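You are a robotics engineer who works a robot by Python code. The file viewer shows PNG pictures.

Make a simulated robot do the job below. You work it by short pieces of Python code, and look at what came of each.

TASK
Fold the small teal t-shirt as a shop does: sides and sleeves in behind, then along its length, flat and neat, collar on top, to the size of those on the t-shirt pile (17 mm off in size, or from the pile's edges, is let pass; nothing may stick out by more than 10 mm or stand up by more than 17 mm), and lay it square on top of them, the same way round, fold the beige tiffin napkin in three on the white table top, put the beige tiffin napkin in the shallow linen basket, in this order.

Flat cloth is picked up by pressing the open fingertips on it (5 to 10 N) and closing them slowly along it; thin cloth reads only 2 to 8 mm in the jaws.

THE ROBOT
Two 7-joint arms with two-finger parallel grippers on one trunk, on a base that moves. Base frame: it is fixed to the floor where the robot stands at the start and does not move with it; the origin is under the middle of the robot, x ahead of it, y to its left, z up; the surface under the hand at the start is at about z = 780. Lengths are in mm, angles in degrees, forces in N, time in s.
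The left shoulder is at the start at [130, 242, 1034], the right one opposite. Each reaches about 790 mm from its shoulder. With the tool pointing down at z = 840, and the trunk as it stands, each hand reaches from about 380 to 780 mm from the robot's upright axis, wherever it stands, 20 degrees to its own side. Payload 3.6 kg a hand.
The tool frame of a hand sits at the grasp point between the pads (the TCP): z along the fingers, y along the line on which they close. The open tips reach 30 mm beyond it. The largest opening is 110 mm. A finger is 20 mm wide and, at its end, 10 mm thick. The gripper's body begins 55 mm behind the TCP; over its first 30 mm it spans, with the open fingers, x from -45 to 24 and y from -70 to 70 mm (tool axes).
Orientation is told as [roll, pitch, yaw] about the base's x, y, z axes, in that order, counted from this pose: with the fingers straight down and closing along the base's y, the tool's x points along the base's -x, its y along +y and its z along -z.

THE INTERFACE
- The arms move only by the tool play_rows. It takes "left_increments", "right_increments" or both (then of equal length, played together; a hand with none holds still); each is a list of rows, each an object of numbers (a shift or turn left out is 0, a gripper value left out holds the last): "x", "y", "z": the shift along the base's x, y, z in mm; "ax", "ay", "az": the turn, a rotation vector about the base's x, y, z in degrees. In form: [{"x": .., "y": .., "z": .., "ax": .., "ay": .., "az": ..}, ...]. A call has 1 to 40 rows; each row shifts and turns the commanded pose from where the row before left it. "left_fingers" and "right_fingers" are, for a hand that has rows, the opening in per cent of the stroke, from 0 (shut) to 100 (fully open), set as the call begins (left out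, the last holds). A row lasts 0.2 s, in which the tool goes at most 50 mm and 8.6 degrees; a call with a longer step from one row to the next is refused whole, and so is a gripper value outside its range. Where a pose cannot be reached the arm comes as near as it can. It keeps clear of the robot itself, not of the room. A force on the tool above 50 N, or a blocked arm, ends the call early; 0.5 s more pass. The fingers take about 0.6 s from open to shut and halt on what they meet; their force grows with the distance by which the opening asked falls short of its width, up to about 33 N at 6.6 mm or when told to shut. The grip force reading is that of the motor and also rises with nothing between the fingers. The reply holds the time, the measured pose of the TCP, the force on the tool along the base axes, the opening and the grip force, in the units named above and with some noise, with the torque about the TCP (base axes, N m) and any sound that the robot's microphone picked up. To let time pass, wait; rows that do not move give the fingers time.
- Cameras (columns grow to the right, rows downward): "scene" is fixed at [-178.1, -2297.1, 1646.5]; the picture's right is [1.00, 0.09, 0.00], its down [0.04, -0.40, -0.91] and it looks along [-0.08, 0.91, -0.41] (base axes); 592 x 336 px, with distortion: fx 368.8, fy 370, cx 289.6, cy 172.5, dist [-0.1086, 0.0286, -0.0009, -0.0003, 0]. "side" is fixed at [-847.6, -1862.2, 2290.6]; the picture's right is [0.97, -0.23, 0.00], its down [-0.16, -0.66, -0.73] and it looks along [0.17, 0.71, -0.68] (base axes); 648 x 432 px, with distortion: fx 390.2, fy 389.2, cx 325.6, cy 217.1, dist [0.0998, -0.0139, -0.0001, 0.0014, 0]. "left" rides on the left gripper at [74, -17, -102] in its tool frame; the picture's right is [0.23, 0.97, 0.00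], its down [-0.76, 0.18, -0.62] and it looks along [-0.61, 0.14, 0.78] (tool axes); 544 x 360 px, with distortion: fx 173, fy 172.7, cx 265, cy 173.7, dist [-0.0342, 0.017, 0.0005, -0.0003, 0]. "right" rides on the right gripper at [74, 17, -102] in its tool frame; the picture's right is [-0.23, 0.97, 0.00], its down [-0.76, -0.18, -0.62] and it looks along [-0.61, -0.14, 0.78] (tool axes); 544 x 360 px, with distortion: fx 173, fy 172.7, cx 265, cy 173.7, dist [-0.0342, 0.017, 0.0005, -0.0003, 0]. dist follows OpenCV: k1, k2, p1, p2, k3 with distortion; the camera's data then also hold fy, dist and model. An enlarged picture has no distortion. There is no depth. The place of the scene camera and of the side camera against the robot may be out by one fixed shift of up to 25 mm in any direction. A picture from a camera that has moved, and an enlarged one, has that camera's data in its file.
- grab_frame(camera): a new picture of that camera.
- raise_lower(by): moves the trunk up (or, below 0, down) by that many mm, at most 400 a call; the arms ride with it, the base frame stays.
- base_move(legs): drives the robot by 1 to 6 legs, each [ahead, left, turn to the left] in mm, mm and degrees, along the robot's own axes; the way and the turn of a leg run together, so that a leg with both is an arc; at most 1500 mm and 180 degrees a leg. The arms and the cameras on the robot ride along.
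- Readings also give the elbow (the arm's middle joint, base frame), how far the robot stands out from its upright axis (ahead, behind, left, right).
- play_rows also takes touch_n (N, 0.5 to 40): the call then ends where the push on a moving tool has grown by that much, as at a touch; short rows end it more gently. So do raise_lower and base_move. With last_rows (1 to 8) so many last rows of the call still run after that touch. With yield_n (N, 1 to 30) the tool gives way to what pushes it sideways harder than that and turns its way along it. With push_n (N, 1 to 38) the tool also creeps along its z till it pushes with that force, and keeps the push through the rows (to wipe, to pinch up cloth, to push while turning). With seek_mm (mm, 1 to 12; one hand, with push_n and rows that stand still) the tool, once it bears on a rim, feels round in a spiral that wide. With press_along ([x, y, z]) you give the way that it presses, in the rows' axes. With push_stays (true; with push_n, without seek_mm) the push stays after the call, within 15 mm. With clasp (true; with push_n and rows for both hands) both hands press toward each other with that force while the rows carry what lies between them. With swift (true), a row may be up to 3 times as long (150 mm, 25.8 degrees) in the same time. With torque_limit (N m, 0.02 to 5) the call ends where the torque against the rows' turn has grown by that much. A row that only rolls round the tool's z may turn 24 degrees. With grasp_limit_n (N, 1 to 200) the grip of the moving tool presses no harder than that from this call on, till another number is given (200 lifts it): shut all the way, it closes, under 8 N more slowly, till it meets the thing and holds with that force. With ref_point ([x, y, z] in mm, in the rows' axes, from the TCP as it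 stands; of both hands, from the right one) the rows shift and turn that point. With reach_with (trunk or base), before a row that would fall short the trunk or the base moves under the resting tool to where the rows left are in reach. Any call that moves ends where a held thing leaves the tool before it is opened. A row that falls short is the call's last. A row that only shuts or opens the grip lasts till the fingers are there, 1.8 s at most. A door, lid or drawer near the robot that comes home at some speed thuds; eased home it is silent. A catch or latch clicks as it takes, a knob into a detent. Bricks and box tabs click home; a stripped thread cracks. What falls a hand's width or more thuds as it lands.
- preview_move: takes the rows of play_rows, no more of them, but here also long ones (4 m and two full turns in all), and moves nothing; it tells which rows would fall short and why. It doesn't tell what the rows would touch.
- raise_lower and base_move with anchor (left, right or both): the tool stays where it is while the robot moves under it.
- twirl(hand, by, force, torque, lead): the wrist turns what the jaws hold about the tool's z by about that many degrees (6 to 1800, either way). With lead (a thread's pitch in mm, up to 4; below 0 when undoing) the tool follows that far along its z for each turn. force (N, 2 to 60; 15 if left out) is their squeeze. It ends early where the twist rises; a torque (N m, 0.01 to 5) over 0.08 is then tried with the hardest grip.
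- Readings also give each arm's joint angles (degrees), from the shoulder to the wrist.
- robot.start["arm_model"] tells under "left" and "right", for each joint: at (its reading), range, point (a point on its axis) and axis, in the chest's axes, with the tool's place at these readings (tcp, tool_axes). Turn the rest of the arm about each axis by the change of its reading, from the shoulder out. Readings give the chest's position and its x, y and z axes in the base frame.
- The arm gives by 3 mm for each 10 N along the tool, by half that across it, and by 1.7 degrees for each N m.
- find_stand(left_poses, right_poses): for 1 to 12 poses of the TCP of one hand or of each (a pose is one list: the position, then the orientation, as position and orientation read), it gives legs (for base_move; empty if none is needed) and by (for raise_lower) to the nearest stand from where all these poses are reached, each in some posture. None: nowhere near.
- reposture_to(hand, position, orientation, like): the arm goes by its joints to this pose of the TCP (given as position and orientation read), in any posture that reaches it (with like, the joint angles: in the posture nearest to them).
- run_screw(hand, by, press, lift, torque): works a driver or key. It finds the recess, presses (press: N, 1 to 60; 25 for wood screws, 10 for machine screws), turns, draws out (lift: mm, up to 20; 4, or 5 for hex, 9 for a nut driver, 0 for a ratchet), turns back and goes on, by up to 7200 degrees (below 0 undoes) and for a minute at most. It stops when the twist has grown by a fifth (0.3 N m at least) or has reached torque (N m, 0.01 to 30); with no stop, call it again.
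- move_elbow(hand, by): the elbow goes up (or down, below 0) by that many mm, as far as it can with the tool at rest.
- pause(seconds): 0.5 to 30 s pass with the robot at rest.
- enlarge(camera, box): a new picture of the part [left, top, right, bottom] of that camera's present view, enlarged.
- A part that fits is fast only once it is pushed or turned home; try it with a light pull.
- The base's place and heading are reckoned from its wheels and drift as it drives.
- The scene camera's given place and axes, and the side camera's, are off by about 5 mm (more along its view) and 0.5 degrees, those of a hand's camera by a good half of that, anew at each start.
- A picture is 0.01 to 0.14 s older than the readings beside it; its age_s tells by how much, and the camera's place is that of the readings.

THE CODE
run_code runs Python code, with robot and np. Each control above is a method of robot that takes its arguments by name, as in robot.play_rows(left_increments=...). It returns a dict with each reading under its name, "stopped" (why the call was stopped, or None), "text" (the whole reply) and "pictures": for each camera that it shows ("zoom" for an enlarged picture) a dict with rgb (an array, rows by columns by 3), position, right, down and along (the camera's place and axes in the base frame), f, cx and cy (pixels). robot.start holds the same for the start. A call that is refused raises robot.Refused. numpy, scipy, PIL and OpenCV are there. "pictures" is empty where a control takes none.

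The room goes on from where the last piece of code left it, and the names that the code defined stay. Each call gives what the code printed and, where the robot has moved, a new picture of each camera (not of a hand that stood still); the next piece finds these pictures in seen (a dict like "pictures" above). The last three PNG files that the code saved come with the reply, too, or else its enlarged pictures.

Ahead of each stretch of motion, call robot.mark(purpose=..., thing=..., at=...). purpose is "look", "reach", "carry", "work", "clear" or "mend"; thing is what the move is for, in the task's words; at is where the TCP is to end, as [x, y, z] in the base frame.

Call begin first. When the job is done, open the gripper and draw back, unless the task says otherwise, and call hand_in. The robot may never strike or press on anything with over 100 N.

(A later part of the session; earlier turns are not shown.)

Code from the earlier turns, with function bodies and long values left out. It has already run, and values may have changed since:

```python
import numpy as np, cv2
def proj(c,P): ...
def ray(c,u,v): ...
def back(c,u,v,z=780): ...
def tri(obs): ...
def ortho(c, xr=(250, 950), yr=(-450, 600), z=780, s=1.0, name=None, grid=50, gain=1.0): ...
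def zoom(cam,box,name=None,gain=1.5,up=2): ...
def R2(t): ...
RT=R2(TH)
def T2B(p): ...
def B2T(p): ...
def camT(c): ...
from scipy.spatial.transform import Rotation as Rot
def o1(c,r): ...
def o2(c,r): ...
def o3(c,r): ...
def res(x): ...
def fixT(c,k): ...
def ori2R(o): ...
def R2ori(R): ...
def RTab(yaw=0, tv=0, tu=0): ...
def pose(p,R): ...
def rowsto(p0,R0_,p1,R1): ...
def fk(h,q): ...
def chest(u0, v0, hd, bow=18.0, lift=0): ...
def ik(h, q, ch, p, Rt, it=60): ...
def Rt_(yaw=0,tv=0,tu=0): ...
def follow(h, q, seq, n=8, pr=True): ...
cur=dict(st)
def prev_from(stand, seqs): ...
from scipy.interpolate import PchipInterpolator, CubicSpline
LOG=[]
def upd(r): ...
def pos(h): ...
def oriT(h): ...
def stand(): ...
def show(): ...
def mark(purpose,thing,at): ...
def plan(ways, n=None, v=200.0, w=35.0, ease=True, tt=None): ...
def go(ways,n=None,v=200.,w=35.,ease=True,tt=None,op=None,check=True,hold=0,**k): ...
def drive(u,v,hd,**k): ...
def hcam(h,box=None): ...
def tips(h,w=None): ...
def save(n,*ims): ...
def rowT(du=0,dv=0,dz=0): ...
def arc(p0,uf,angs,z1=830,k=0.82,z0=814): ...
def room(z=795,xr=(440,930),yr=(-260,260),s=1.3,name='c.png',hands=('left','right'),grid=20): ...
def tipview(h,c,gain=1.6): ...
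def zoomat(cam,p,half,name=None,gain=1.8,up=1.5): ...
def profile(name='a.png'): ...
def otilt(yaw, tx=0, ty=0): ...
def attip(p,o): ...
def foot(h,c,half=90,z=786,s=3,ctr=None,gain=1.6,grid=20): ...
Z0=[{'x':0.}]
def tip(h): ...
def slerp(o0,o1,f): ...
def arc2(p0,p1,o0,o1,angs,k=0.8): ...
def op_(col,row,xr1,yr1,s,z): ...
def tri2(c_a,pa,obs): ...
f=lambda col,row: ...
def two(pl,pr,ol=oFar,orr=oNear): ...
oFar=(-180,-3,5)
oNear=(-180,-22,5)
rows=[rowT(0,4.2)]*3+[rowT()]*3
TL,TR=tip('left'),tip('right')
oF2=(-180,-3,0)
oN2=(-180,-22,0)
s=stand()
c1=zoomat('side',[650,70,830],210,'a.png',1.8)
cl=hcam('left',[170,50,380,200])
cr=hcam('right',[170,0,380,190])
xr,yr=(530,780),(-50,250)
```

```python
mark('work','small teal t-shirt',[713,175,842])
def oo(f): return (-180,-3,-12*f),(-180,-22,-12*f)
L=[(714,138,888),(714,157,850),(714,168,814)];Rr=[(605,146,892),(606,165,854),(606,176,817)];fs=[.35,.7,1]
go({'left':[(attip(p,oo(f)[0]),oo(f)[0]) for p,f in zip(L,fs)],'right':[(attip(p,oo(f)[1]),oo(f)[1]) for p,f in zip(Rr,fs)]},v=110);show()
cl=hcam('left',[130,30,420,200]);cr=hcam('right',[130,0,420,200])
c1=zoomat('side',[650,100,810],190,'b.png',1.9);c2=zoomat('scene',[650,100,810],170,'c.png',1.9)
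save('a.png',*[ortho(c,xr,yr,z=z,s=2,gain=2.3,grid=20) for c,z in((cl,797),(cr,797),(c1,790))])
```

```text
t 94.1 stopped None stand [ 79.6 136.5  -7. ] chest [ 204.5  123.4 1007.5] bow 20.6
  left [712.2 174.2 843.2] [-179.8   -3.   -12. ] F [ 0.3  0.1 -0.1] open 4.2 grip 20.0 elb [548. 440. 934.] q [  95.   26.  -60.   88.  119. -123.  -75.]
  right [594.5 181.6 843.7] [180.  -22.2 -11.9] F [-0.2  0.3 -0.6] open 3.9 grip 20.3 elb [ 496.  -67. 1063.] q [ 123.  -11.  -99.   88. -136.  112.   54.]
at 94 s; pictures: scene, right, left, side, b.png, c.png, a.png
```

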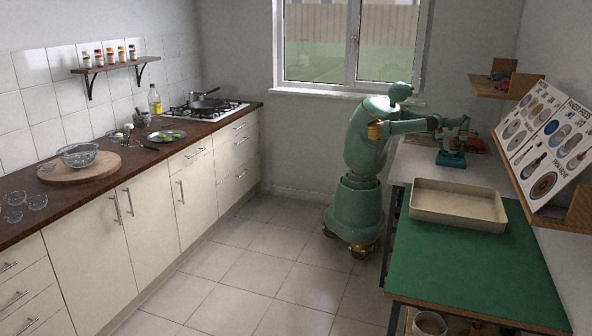

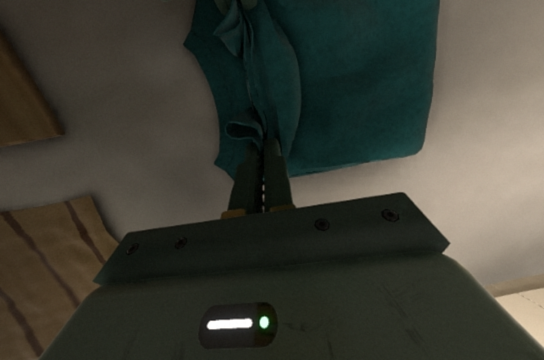

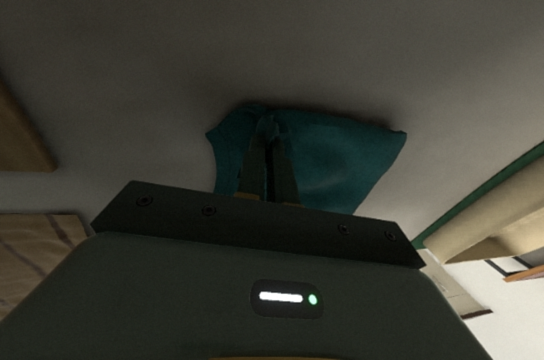

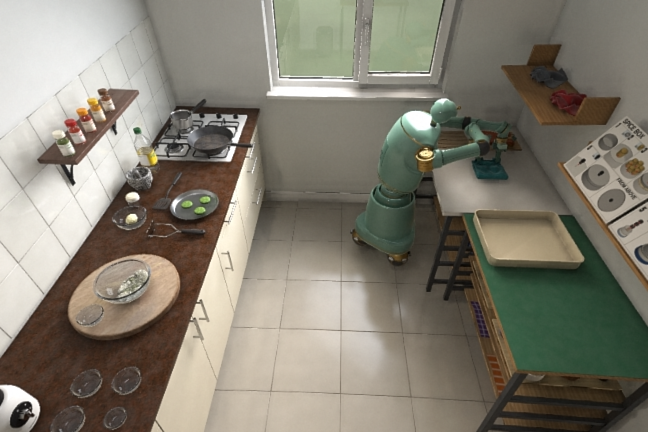

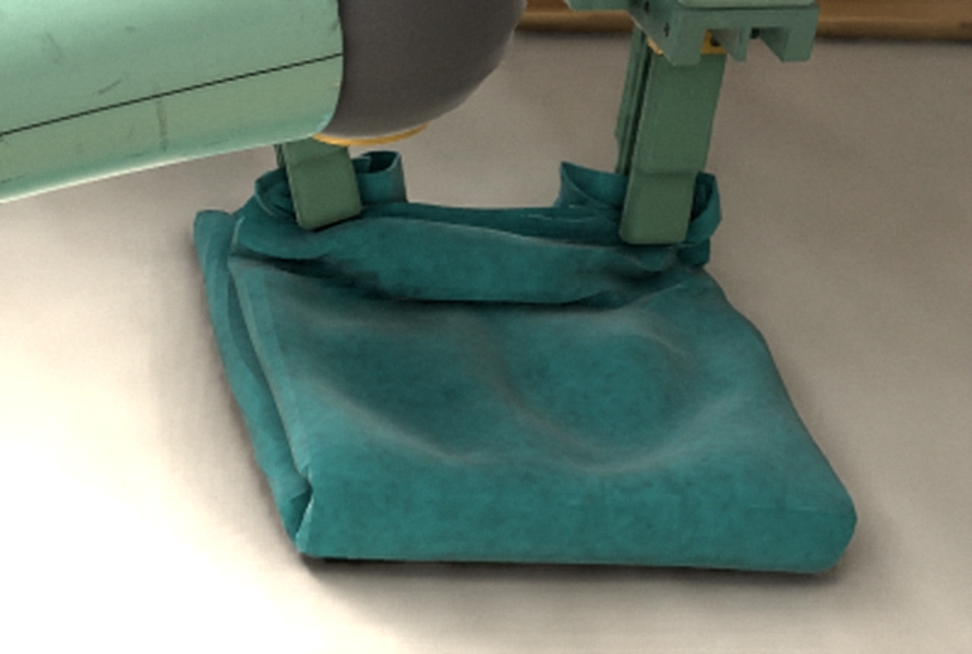

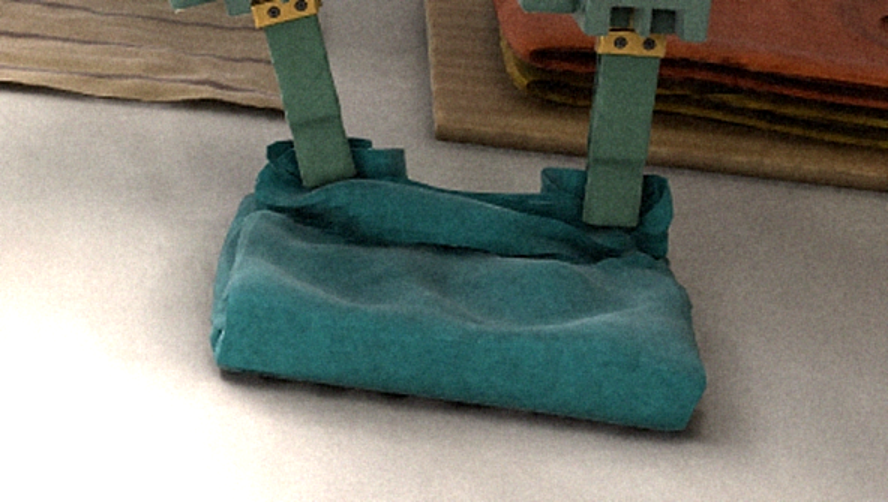

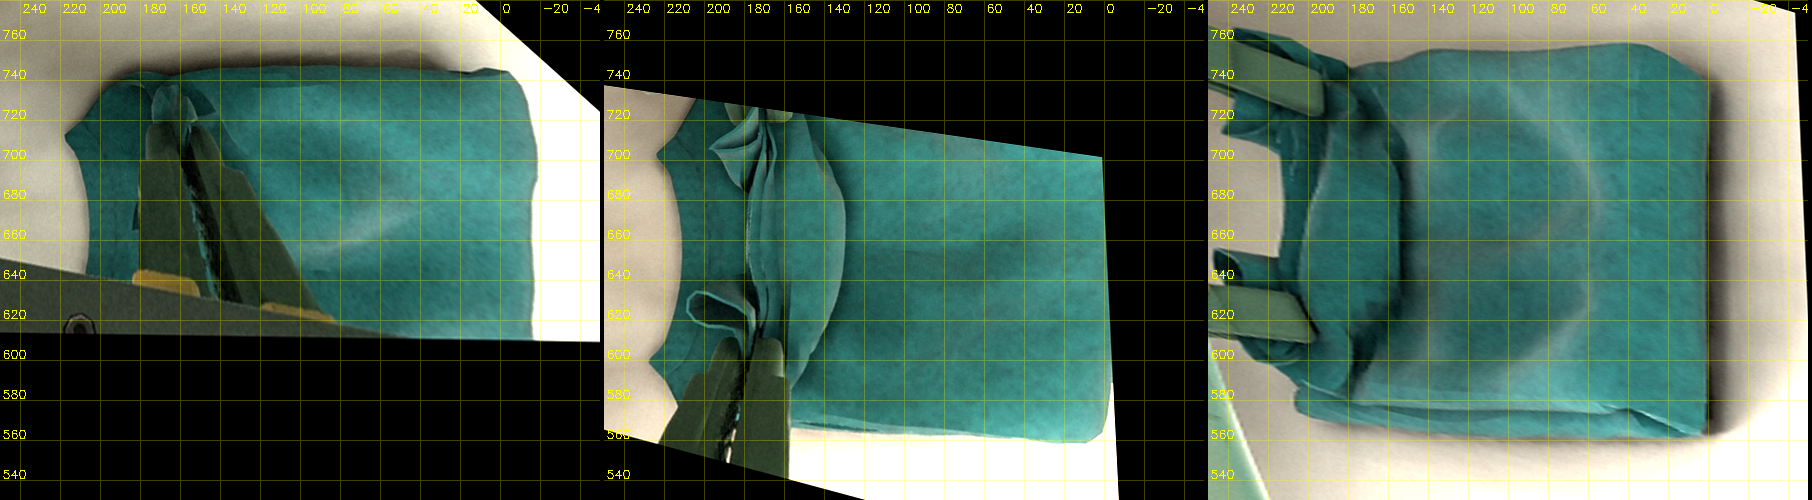

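```python
mark('work','small teal t-shirt',[712,190,841])
oF3,oN3=oo(1)
go({'left':[(attip((713,184,813),oF3),oF3)],'right':[(attip((605,192,815),oN3),oN3)]},n=3,hold=1);show()
cl=hcam('left',[130,30,420,200]);cr=hcam('right',[130,0,450,200])
c1=zoomat('side',[650,100,810],190,'b.png',1.9)
save('a.png',*[ortho(c,xr,yr,z=z,s=2,gain=2.3,grid=20) for c,z in((cl,797),(cr,797),(c1,790))])
```

```text
t 95.1 stopped None stand [ 79.6 136.5  -7. ] chest [ 204.6  123.3 1007.4] bow 20.6
  left [711.8 189.6 843. ] [-179.8   -3.   -12.1] F [ 0.3 -0.4 -0.3] open 4.2 grip 20.0 elb [543. 452. 933.] q [  94.   28.  -60.   89.  120. -123.  -76.]
  right [594.  197.8 842.7] [179.9 -22.1 -11.9] F [ 0.  -0.1 -0.6] open 3.9 grip 20.4 elb [ 493.  -51. 1060.] q [ 123.  -14.  -99.   85. -135.  112.   53.]
at 96 s; pictures: scene, right, left, side, b.png, a.png
```

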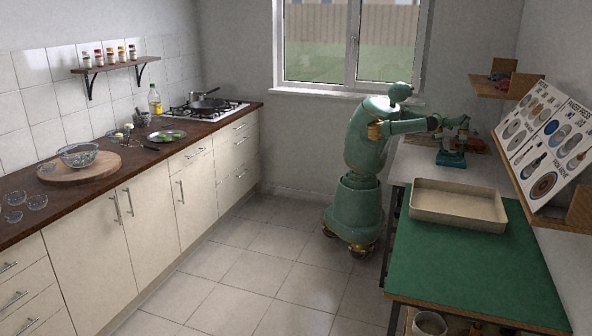

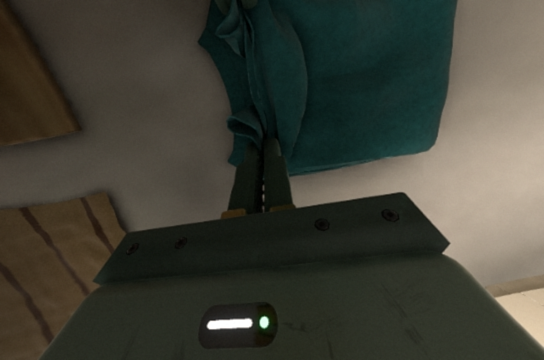

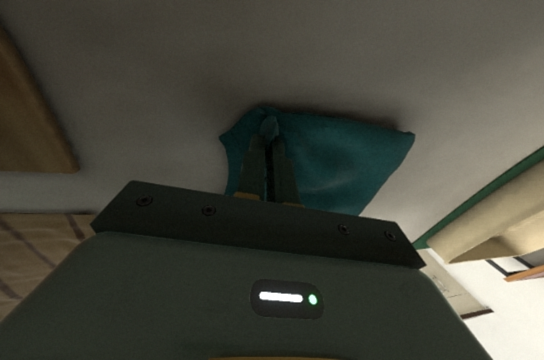

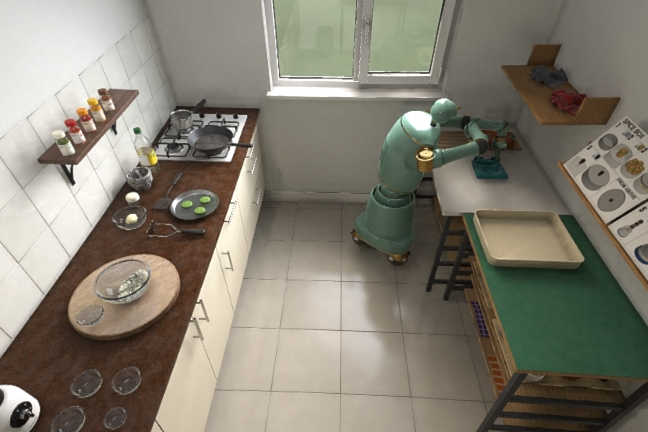

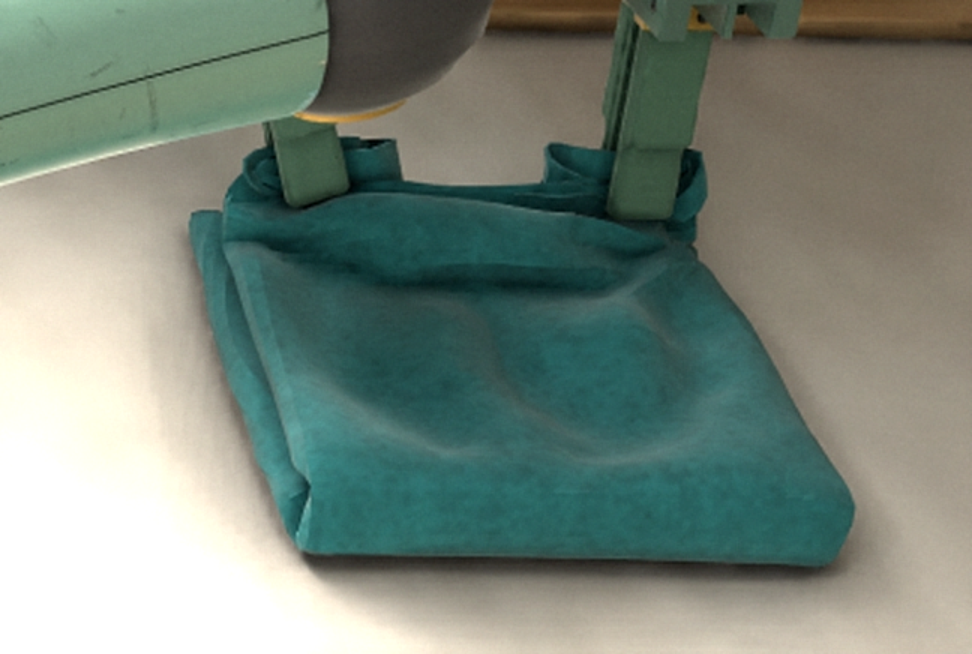

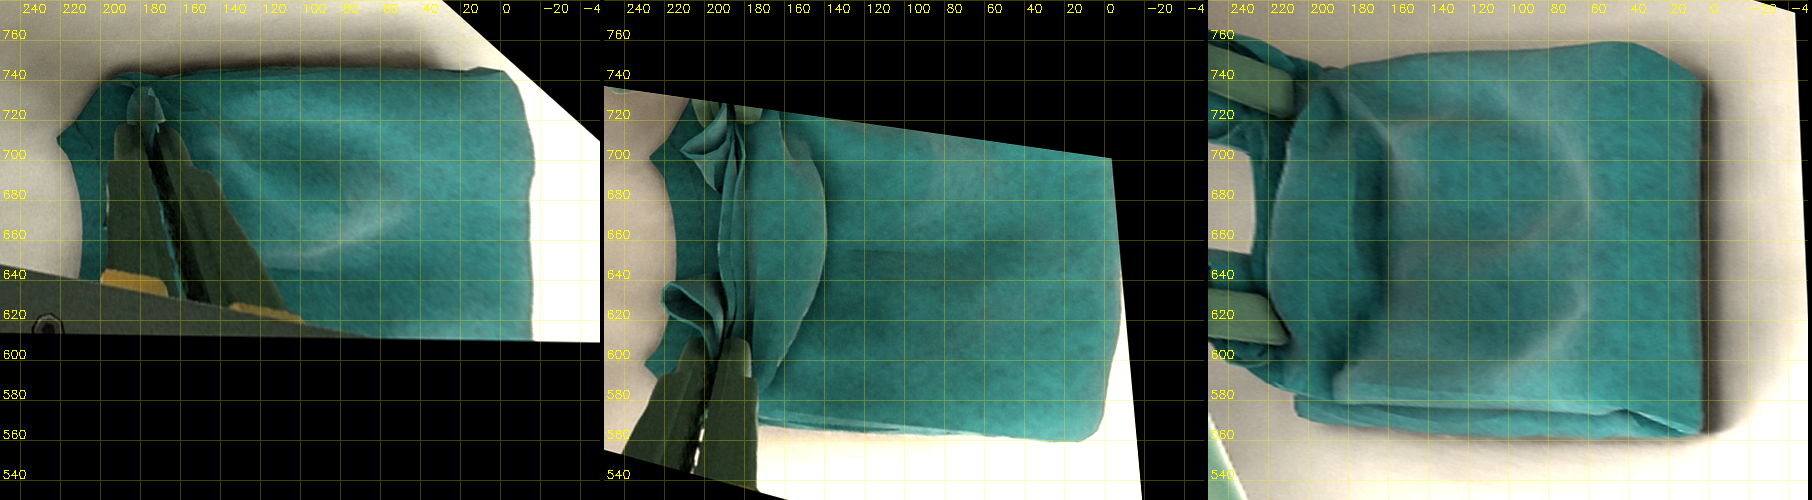

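```python
mark('clear','small teal t-shirt',[712,215,880])
oF4=(-180,-3,0);oN4=(-180,-22,0)
go({'left':[(attip((713,199,812),oF4),oF4)],'right':[(attip((605,207,815),oN4),oN4)]},n=3,ease=False,op={'left':36,'right':36})
go({'left':[(attip((713,226,809),oF4),oF4),(attip((713,232,850),oF4),oF4),(attip((716,170,875),oF4),oF4)],'right':[(attip((605,232,812),oN4),oN4),(attip((603,236,852),oN4),oN4),(attip((596,172,877),oN4),oN4)]},v=120);show()
cl=hcam('left',[130,30,420,200]);cr=hcam('right',[130,0,450,200])
c1=zoomat('side',[650,100,810],190,'b.png',1.9);c2=zoomat('scene',[650,100,810],170,'c.png',1.9)
save('a.png',*[ortho(c,xr,yr,z=z,s=2,gain=2.3,grid=20) for c,z in((cl,797),(cr,797),(c1,790))])
```

```text
t 100.3 stopped None stand [ 79.5 136.6  -6.9] chest [ 204.6  123.4 1007.2] bow 20.6
  left [713.7 169.9 905. ] [-179.8   -2.9   -0.2] F [ 0.4 -0.3 -0.4] open 36.0 grip 0.0 elb [ 561.  409. 1011.] q [ 111.   21.  -72.   79.  134. -134.  -65.]
  right [583.7 172.1 905.4] [-179.9  -22.1   -0.2] F [-0.1  0.4 -0.2] open 35.7 grip 0.0 elb [ 497. -116. 1076.] q [ 124.   -2.  -88.   98. -134.  111.   56.]
at 100 s; pictures: scene, right, left, side, b.png, c.png, a.png
```

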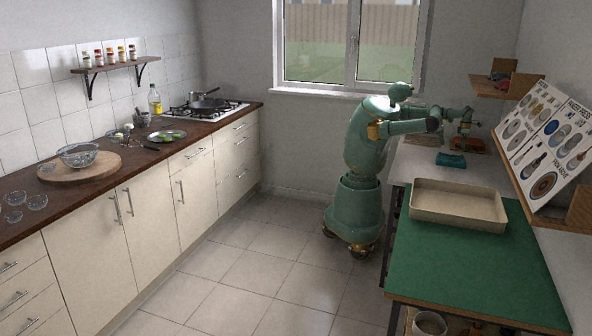

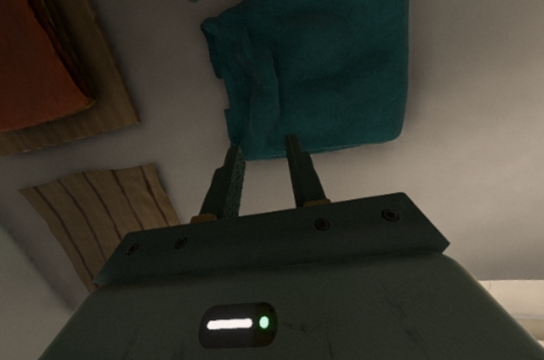

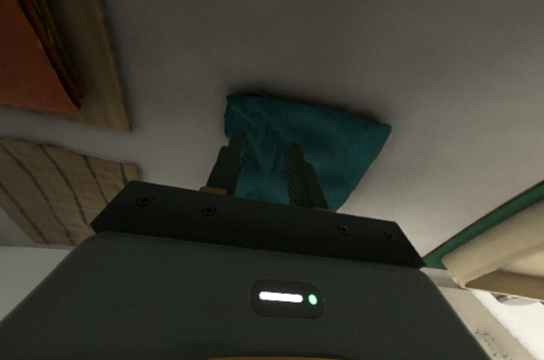

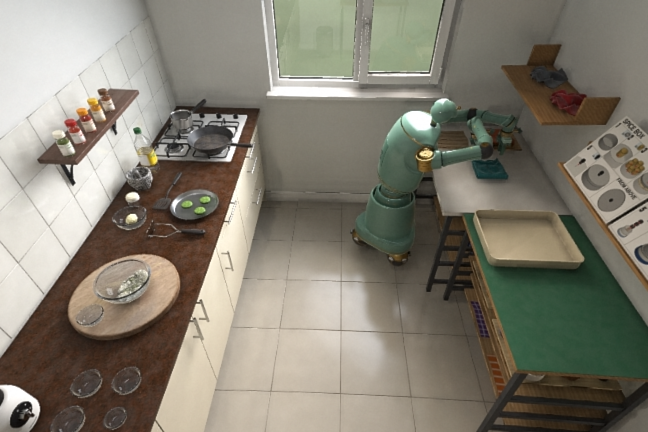

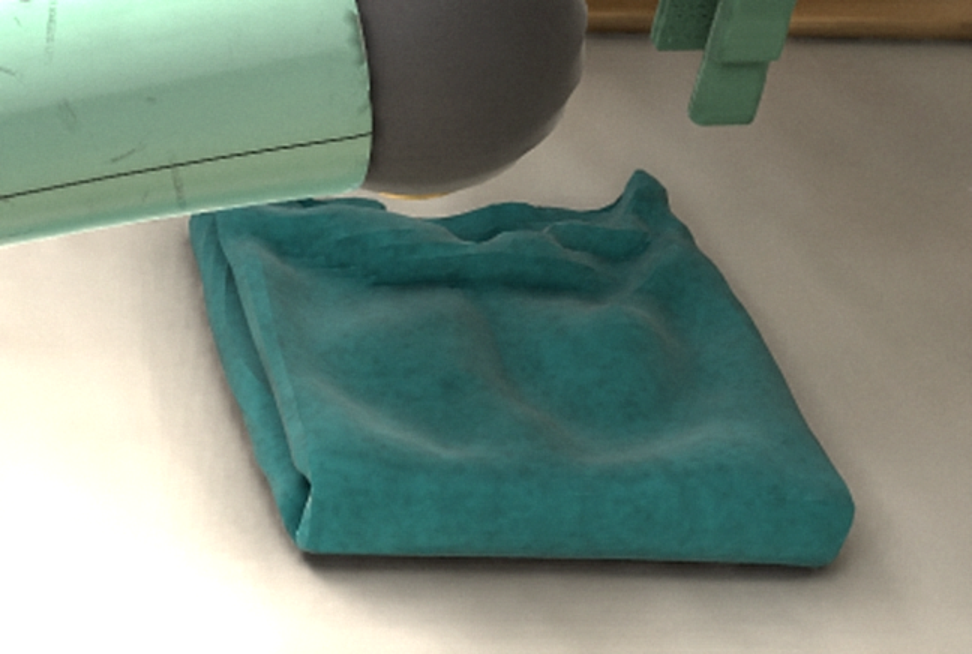

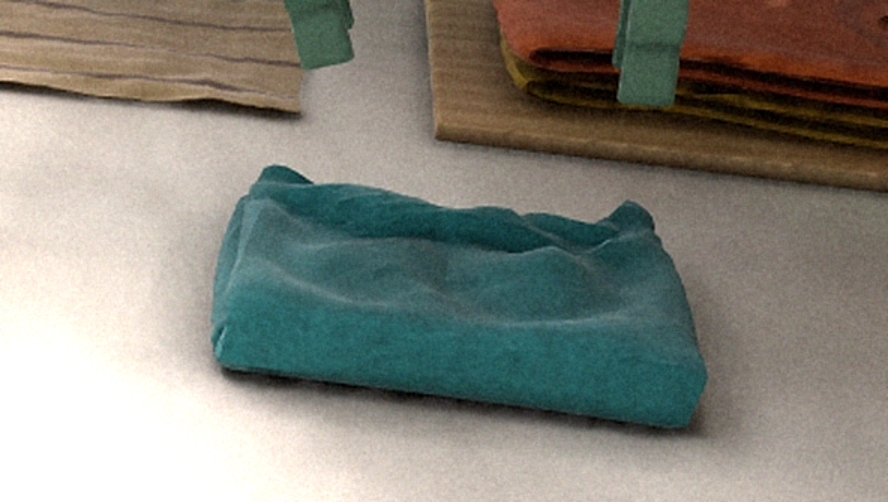

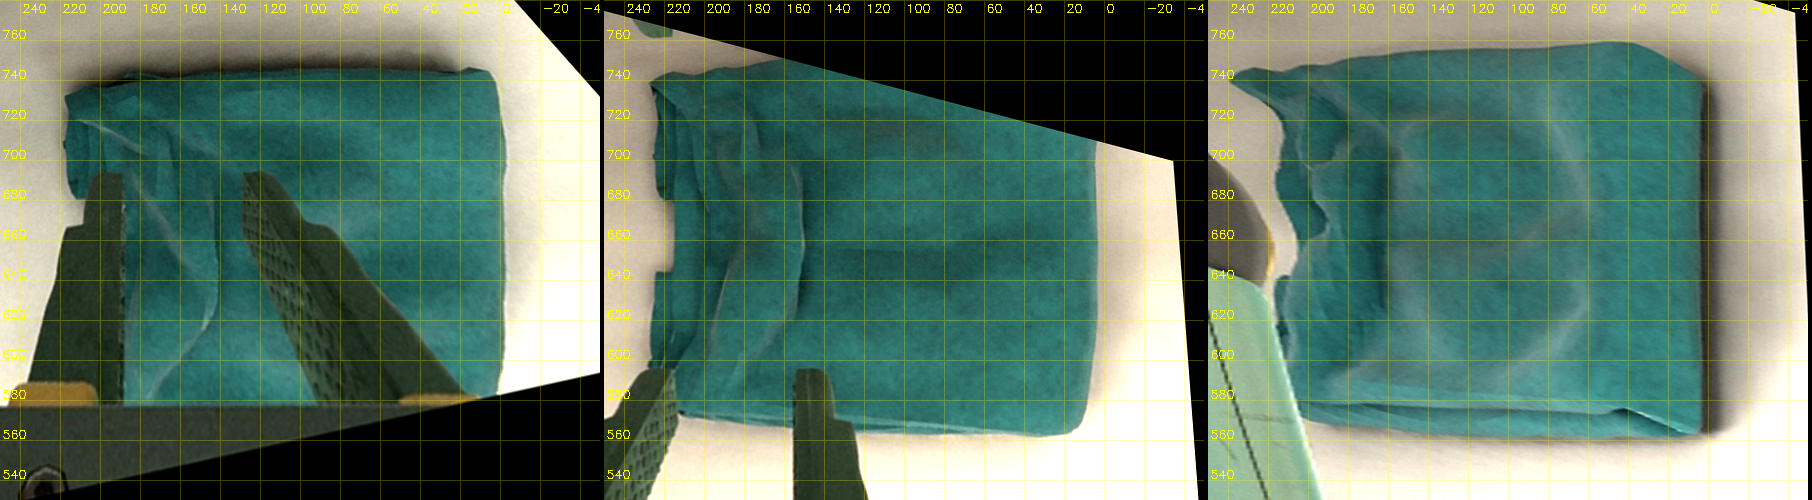

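```python
LEAN={'left':-2,'right':-17}
def asm(a,h):
    # a=(Mu,Mv,Mz,psi,pitch,half)
    Rz=R2(np.radians(a[3]));R=Rz@Rt_(-180,LEAN[h],-a[4])
    t=np.array(a[:3],float)+Rz@np.array([a[5] if h=='left' else -a[5],0,0])+ADJ[h]
    return t-R@np.array([0,0,30.]),R
ADJ={'left':np.zeros(3),'right':np.zeros(3)}
def dense(keys,n):
    keys=np.array(keys,float)
    seg=np.maximum(np.linalg.norm(np.diff(keys[:,:3],axis=0),axis=1)/200,np.linalg.norm(np.diff(keys[:,3:5],axis=0),axis=1)/35)+1e-3
    T=np.r_[0,np.cumsum(seg)]
    if n>3:
        sp=np.minimum(1,np.minimum(np.arange(n)+.7,n-np.arange(n)-.3)/max(1.5,n*0.2));f=np.r_[0,np.cumsum(sp)]/sp.sum()
    else: f=np.linspace(0,1,n+1)
    return PchipInterpolator(T,keys)(f*T[-1])
def prev_asm(segs):
    # segs: list of (stand,keys,n); previewed in chest-relative terms
    c0=np.array(cur['chest position']);R0c=np.array(cur['chest axes']).T;kw={}
    for h in('left','right'):
        p=np.array(cur[h+'_position']);R=ori2R(cur[h+'_orientation']);rows=[]
        for s_,keys,n in segs:
            cp,cR=chest(*s_)
            for a in dense(keys,n):
                q,Rq=asm(a,h);p1=c0+R0c@(cR.T@(q-cp));R1=R0c@cR.T@Rq
                rows.append(rowsto(p,R,p1,R1));p,R=p1,R1
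        kw[h+'_increments']=rows
    return robot.preview_move(**kw)['text']
def ride(a,s0,s1):
    d=s1[2]-s0[2];m=R2(np.radians(d))@np.array([a[0]-s0[0],a[1]-s0[1],0])
    return (m[0]+s1[0],m[1]+s1[1],a[2],a[3]+d,a[4],a[5])
def sim_elb(segs,h='left'):
    q=np.array(cur[h+'_joint angles']);out=[]
    for s_,keys,n in segs:
        for a in dense(keys,n):
            p,R=asm(a,h);q,ep,er,el=ik(h,q,chest(*s_),p,R);out.append(np.r_[el,ep,q])
    return np.array(out)
sA=tuple(stand())+(20.5,-27)
K1=[(653,20,850,0,-6,62),(653,20,790,0,-6,62),(650,50,900,0,8,62),(640,70,995,5,25,62),(635,75,1048,28,45,62)]
for sB in((72,90,25,20.5,-27),(72,120,22,20.5,-27),(72,136,20,20.5,-27),(72,60,30,20.5,-27)):
    K2=[ride(K1[-1],sA,sB),(760,420,1050,80,62,62),(868,460,1035,90,72,62),(800,460,975,90,48,62),(745,460,905,90,25,62),(707,460,850,90,10,62),(670,460,850,90,0,62)]
    segs=[(sA,K1,12),(sB,K2,20)]
    print(sB,np.round(K2[0]),prev_asm(segs)[:420])
    e=sim_elb(segs);print('   my model: left elbow max v',e[:,1].max().round(),e[e[:,1].argmax(),:3].round(),'err',e[:,3].max().round())
```

```text
(72, 90, 25, 20.5, -27) [ 576.  331. 1048.   60.   45.   62.] every row is in reach
   my model: left elbow max v 609.0 [ 303.  609. 1022.] err 0.0
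(72, 120, 22, 20.5, -27) [ 588.  335. 1048.   57.   45.   62.] every row is in reach
   my model: left elbow max v 626.0 [ 330.  626. 1020.] err 0.0
(72, 136, 20, 20.5, -27) [ 595.  332. 1048.   55.   45.   62.] every row is in reach
   my model: left elbow max v 634.0 [ 347.  634. 1015.] err 0.0
(72, 60, 30, 20.5, -27) [ 553.  344. 1048.   65.   45.   62.] left hand would fall short: row 23, 24, 25, 29, 30, 31, 32, 33, 34 (row 23: the arm is stretched; short by 17.0 mm and 2.0 degrees; the last pose is in reach with the trunk moved by -100.0 mm; with reach_with the robot looks for a place from which the rows are in reach)
   my model: left elbow max v 597.0 [ 257.  597. 1022.] err 16.0
at 100 s; pictures: scene, side
```

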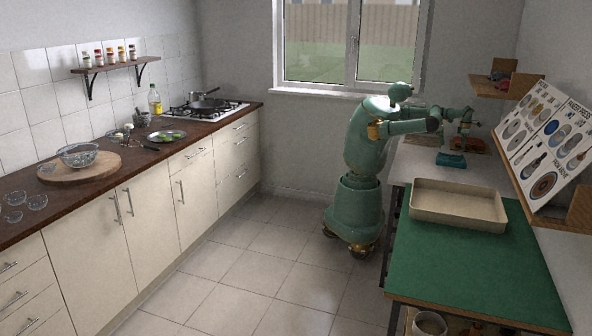

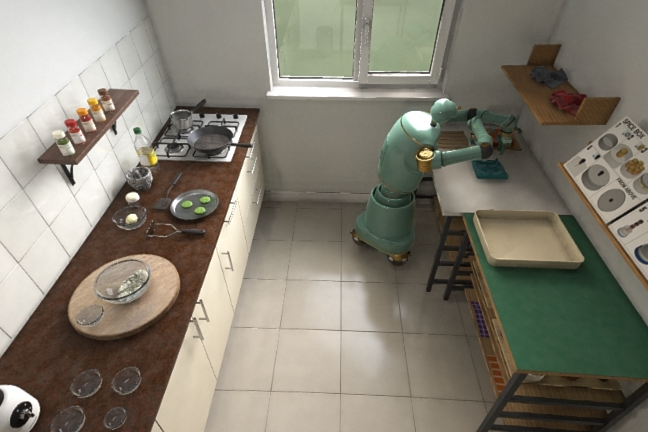

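```python
def chk(r0,r1,h):
    q=np.array(r0[h+'_joint angles']);ch=(B2T(r1['chest position']),RT.T@np.array(r1['chest axes']).T)
    p0,p1=B2T(r0[h+'_position']),B2T(r1[h+'_position']);A=RT.T@ori2R(r0[h+'_orientation']);B=RT.T@ori2R(r1[h+'_orientation'])
    for f in np.linspace(0,1,11)[1:]:
        q,ep,er,el=ik(h,q,ch,p0+(p1-p0)*f,Rot.from_rotvec(Rot.from_matrix(B@A.T).as_rotvec()*f).as_matrix()@A)
    print(h,r0['t'],r1['t'],'model',el.round(),'real',B2T(r1[h+'_elbow']).round())
byt=lambda t:min(LOG,key=lambda r:abs(r['t']-t))
for a,b in((1.6,5.9),(10,13),(36,39.3),(49.6,54),(75.3,78.1),(87.6,94.1),(95.1,100.3)):
    for h in('left','right'): chk(byt(a),byt(b),h)
K1=[(653,20,850,0,-6,62),(653,20,790,0,-6,62),(650,50,900,0,8,62),(645,70,995,5,25,62),(680,130,1048,30,42,62)]
sB=(72,85,25,20.5,-27)
for first in (ride(K1[-1],sA,sB),):
    K2=[first,(770,430,1050,80,62,62),(868,460,1035,90,72,62),(800,460,975,90,45,62),(745,460,905,90,20,62),(707,460,850,90,5,62),(670,460,850,90,-8,62)]
    segs=[(sA,K1,12),(sB,K2,20)]
    print(np.round(first),prev_asm(segs)[:420]);print(sim_elb(segs).round()[9:])
```

```text
left 1.6 5.9 model [ 409.  402. 1012.] real [ 409.  401. 1014.]
right 1.6 5.9 model [ 405. -479. 1043.] real [ 405. -479. 1043.]
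left 10.0 13.0 model [ 430.  373. 1059.] real [ 430.  374. 1059.]
right 10.0 13.0 model [ 419. -461. 1049.] real [ 418. -462. 1049.]
left 36.0 39.3 model [ 546.  334. 1000.] real [ 546.  333. 1012.]
right 36.0 39.3 model [ 465. -438. 1049.] real [ 465. -438. 1049.]
left 49.6 54.0 model [539. 323. 921.] real [540. 335. 951.]
right 49.6 54.0 model [ 456. -427. 1102.] real [ 455. -427. 1102.]
left 75.3 78.1 model [548.  34. 971.] real [550.  38. 983.]
right 75.3 78.1 model [ 470. -493. 1035.] real [ 469. -494. 1036.]
left 87.6 94.1 model [548. 438. 932.] real [548. 440. 934.]
right 87.6 94.1 model [ 497.  -67. 1060.] real [ 496.  -67. 1063.]
left 95.1 100.3 model [ 562.  407. 1008.] real [ 561.  409. 1011.]
right 95.1 100.3 model [ 497. -116. 1078.] real [ 497. -116. 1076.]
[ 585.  397. 1048.   62.   42.   62.] left hand would fall short: row 31, 32, 33, 34 (row 31: the arm is stretched; short by 17.0 mm and 8.0 degrees; the last pose is in reach with the trunk moved by -100.0 mm; with reach_with the robot looks for a place from which the rows are in reach)
[[ 557.  425. 1034.    0.  114.   23.  -53.   82.  129. -115.  -60.]
 [ 551.  451. 1029.    0.  113.   28.  -51.   87.  125. -111.  -56.]
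 [ 545.  468. 1026.    0.  112.   31.  -50.   91.  122. -109.  -52.]
 [ 542.  475. 1024.    0.  111.   33.  -50.   92.  120. -108.  -50.]
 [ 286.  617. 1024.    0.  111.   33.  -50.   92.  120. -108.  -50.]
 [ 289.  615. 1022.    0.  111.   32.  -50.   91.  118. -107.  -50.]
 [ 296.  610. 1017.    0.  110.   31.  -49.   89.  114. -104.  -52.]
 [ 307.  601. 1009.    0.  108.   28.  -48.   86.  107. -100.  -54.]
 [ 321.  588. 1000.    0.  106.   24.  -46.   81.   97.  -93.  -56.]
 [ 337.  572.  994.    0.  105.   20.  -45.   74.   87.  -85.  -60.]
 [ 352.  553.  993.    0.  105.   16.  -45.   66.   77.  -76.  -63.]
 [ 371.  524.  997.    0.  106.    9.  -46.   53.   66.  -61.  -68.]
 [ 386.  496. 1008.    0.  108.    3.  -46.   38.   60.  -48.  -74.]
 [ 384.  500. 1003.    0.  107.    4.  -46.   41.   61.  -52.  -72.]
 [ 380.  508. 1003.    0.  107.    6.  -46.   45.   66.  -65.  -67.]
 [ 379.  509. 1010.    0.  108.    6.  -46.   45.   72.  -80.  -62.]
 [ 381.  505. 1015.    0.  109.    5.  -46.   43.   77.  -90.  -60.]
 [ 385.  496. 1021.    0.  111.    4.  -47.   38.   81.  -98.  -59.]
 [ 390.  483. 1028.    0.  112.    1.  -47.   32.   84. -105.  -58.]
 [ 396.  465. 1036.    0.  113.   -2.  -47.   22.   86. -109.  -60.]
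 [ 403.  439. 1042.    1.  115.   -7.  -48.   10.   85. -110.  -65.]
 [ 403.  436. 1044.    7.  114.   -8.  -42.    8.   80. -118.  -62.]
 [ 403.  437. 1045.   10.  114.   -8.  -35.    8.   76. -125.  -59.]
 [ 403.  439. 1045.   13.  114.   -9.  -30.    8.   73. -130.  -56.]
 [ 402.  439. 1045.   14.  114.   -9.  -27.    8.   71. -131.  -55.]]
at 100 s; pictures: scene, side
```

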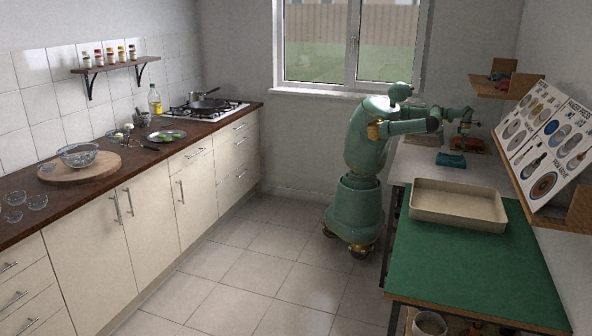

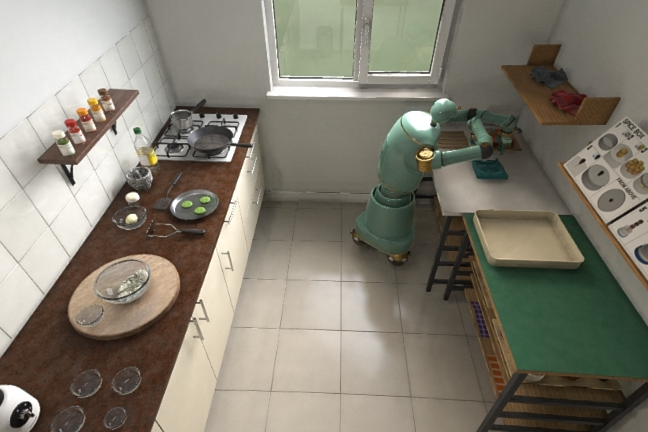

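```python
def wrists(segs):
    o=[]
    for s_,keys,n in segs:
        for a in dense(keys,n):
            p,R=asm(a,'left');p2,R2_=asm(a,'right');o.append(np.r_[p-190*R[:,2],p2-190*R2_[:,2]])
    return np.array(o)
K1=[(653,20,850,0,-6,62),(653,20,790,0,-6,62),(653,35,900,0,8,62),(655,25,992,8,28,62),(670,10,1048,28,42,62)]
for sB in((72,90,25,20.5,-27),(76,100,23,20.5,-27),(76,110,21,20.5,-27)):
    first=ride(K1[-1],sA,sB)
    K2=[first,(770,400,1050,80,60,62),(868,460,1035,90,70,62),(800,460,975,90,48,62),(745,460,905,90,27,62),(707,460,850,90,14,62),(670,460,850,90,4,62)]
    segs=[(sA,K1,12),(sB,K2,20)]
    e=sim_elb(segs);w=wrists(segs)
    print(sB,np.round(first),prev_asm(segs)[:300],'elbow v',e[:,1].max().round(),'min q4',e[:,7].min().round(),'wrist z',w[:,2].max().round(),w[:,5].max().round())
    e=sim_elb(segs,'right');print('   right q min/max',e[:,4:].min(0).round(),e[:,4:].max(0).round(),e[:,3].max())
```

```text
(72, 90, 25, 20.5, -27) [ 640.  295. 1048.   60.   42.   62.] every row is in reach elbow v 561.0 min q4 36.0 wrist z 1211.0 1204.0
   right q min/max [ 110.    4. -111.   58. -150.   68.  -33.] [ 160.   30.  -85.  120. -109.  128.   54.] 0.16757350364435983
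(76, 100, 23, 20.5, -27) [ 651.  285. 1048.   58.   42.   62.] every row is in reach elbow v 572.0 min q4 39.0 wrist z 1211.0 1204.0
   right q min/max [ 110.    2. -110.   58. -150.   68.  -34.] [ 160.   30.  -85.  120. -109.  128.   54.] 0.16757350364435983
(76, 110, 21, 20.5, -27) [ 657.  274. 1048.   56.   42.   62.] every row is in reach elbow v 583.0 min q4 39.0 wrist z 1211.0 1204.0
   right q min/max [ 110.    1. -109.   57. -149.   67.  -35.] [ 160.   30.  -85.  120. -109.  128.   54.] 0.16757350364435983
at 100 s; pictures: scene, side
```

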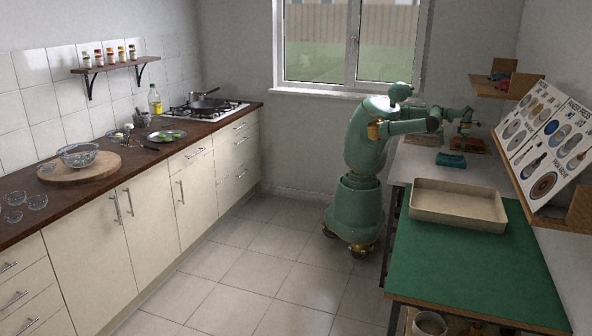

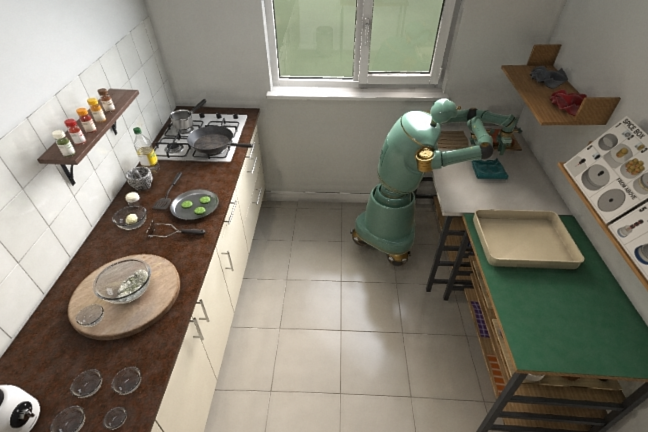

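```python
def go_asm(keys,n,op=None,hold=0,check=True,**k):
    A=dense(keys,n);kw={}
    for h in('left','right'):
        p=pos(h);R=RT.T@ori2R(cur[h+'_orientation']);q0,Rq0=asm(A[0],h)
        dp=p-q0;dr=Rot.from_matrix(R@Rq0.T).as_rotvec();rows=[]
        for i,a in enumerate(A[1:]):
            f=1-(i+1)/n;q,Rq=asm(a,h);q=q+dp*f;Rq=Rot.from_rotvec(dr*f).as_matrix()@Rq
            rows.append(rowsto(T2B(p),RT@R,T2B(q),RT@Rq));p,R=q,Rq
        kw[h+'_increments']=rows+[{'x':0.}]*hold
    if check:
        t=robot.preview_move(**kw)['text']
        if 'every row is in reach' not in t: raise RuntimeError(t)
    for h,o in (op or {}).items(): kw[h+'_fingers']=float(o/1.1)
    r=upd(robot.play_rows(**kw,**k))
    if r['stopped']: print('STOPPED',r['stopped'])
    global AK;AK=tuple(A[-1]);return r
ADJ['right']=np.array([0,4.,2])
mark('reach','small teal t-shirt',[715,18,860])
go_asm([(655,170,875,0,0,61),(654,60,865,0,-4,61),(653,18,830,0,-6,61)],7,op={'left':42,'right':42});show()
cl=hcam('left',[130,20,400,200]);cr=hcam('right',[130,20,400,200])
save('a.png',foot('left',cl,z=798,gain=2.2),foot('right',cr,z=798,gain=2.2))
c2=zoomat('scene',[650,30,830],170,'c.png',1.7)
```

```text
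t 102.3 stopped None stand [ 79.6 136.5  -7. ] chest [ 204.8  123.  1006.6] bow 20.6
  left [713.1  14.6 860. ] [179.6  -2.2   6. ] F [ 0.2 -0.5 -0.2] open 42.0 grip 0.1 elb [ 534.  224. 1006.] q [ 110.  -14.  -73.   39.  119. -131.  -75.]
  right [583.4  18.7 860.4] [-179.9  -16.9    6.1] F [-0.3  0.3  0. ] open 41.7 grip 0.1 elb [ 461. -282. 1022.] q [ 115.   30.  -86.  119. -132.  103.   51.]
at 102 s; pictures: scene, right, left, side, a.png, c.png
```

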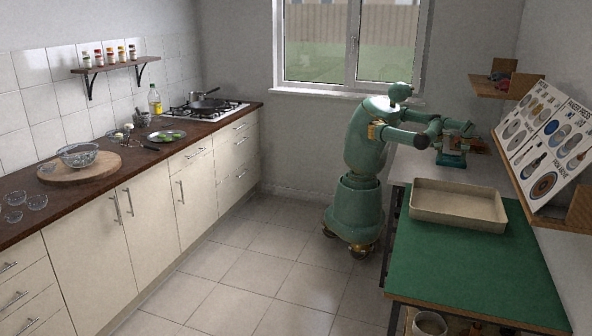

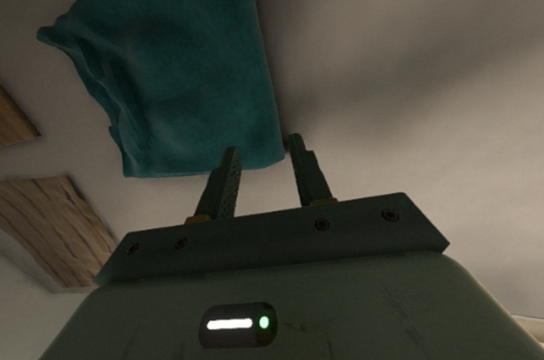

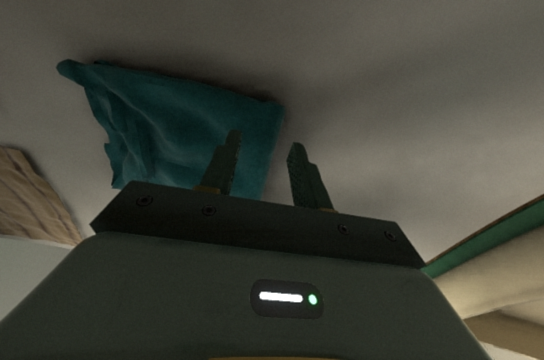

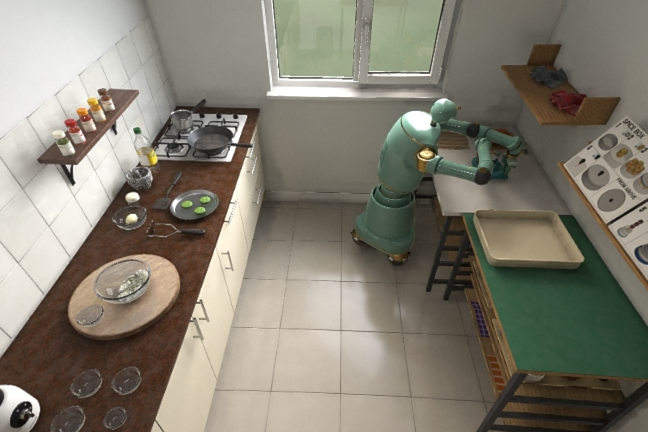

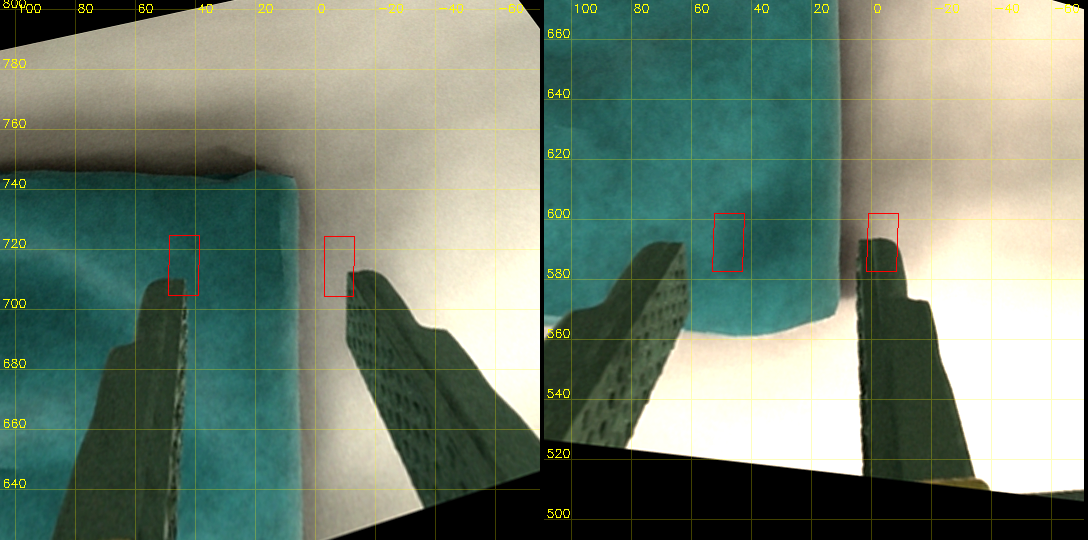

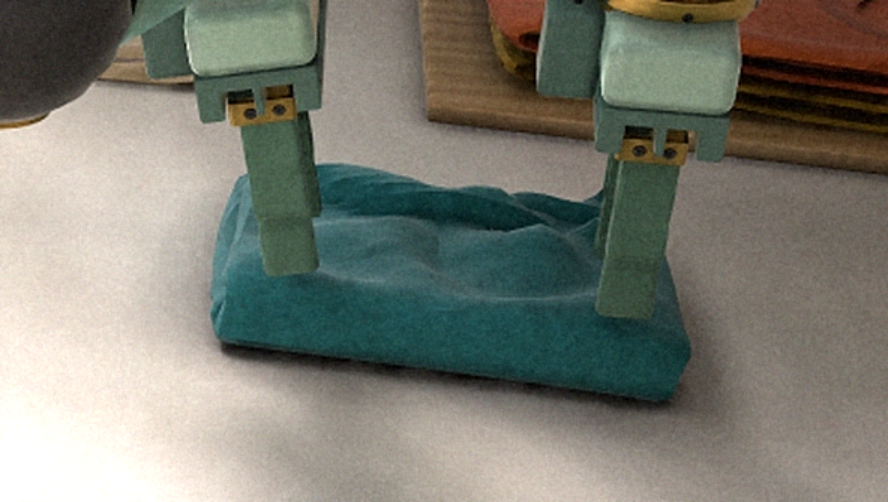

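```python
mark('reach','small teal t-shirt',[714,17,820])
go_asm([AK,(653,20,797,0,-6,61)],3)
r=upd(robot.play_rows(left_increments=Z0*8,right_increments=Z0*8,push_n=6));show();print(tip('left'),tip('right'))
cl=hcam('left',[180,70,360,200]);cr=hcam('right',[180,70,360,200]);a=[tipview('left',cl,2.2),tipview('right',cr,2.2)];save('a.png',*a)
if min(cur['left_ft_force'][2],cur['right_ft_force'][2])>3.5:
    rows=[rowT(0,4.)]*3+[rowT()]*4
    r=upd(robot.play_rows(left_increments=rows,right_increments=rows,left_fingers=0,right_fingers=0,push_n=6,grasp_limit_n=18));show();print(tip('left'),tip('right'))
cl=hcam('left',[180,70,360,200]);cr=hcam('right',[180,70,360,200]);save('b.png',tipview('left',cl,2.2),tipview('right',cr,2.2))
c2=zoomat('scene',[650,30,810],150,'c.png',1.9)
```

```text
t 105.6 stopped None stand [ 79.6 136.5  -7. ] chest [ 204.4  123.1 1006.7] bow 20.6
  left [712.9  18.2 817. ] [-179.9   -2.1    6.1] F [-0.  -1.4  4.4] open 42.0 grip 0.1 elb [537. 232. 979.] q [ 105.  -12.  -74.   42.  114. -126.  -76.]
  right [585.5  21.7 819. ] [-179.9  -17.     6.2] F [-0.7 -0.3  3.7] open 42.0 grip 0.0 elb [ 463. -279.  997.] q [ 110.   29.  -89.  118. -137.   99.   54.]
[714.   21.4 787.2] [594.3  24.8 790.5]
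t 107.8 stopped None stand [ 79.6 136.5  -7. ] chest [ 203.8  123.3 1006.8] bow 20.5
  left [711.6  29.2 818.4] [-179.9   -2.3    6.2] F [ 0.5 -1.2  8. ] open 11.1 grip 12.7 elb [543. 247. 976.] q [ 105.   -9.  -75.   47.  115. -128.  -74.]
  right [585.7  33.6 820.3] [180.  -17.4   6. ] F [-0.3  0.1  8.5] open 8.4 grip 17.4 elb [ 469. -268.  998.] q [ 110.   27.  -89.  118. -138.  100.   55.]
[712.8  32.4 788.6] [594.7  36.5 791.8]
at 108 s; pictures: scene, right, left, side, a.png, b.png, c.png
```

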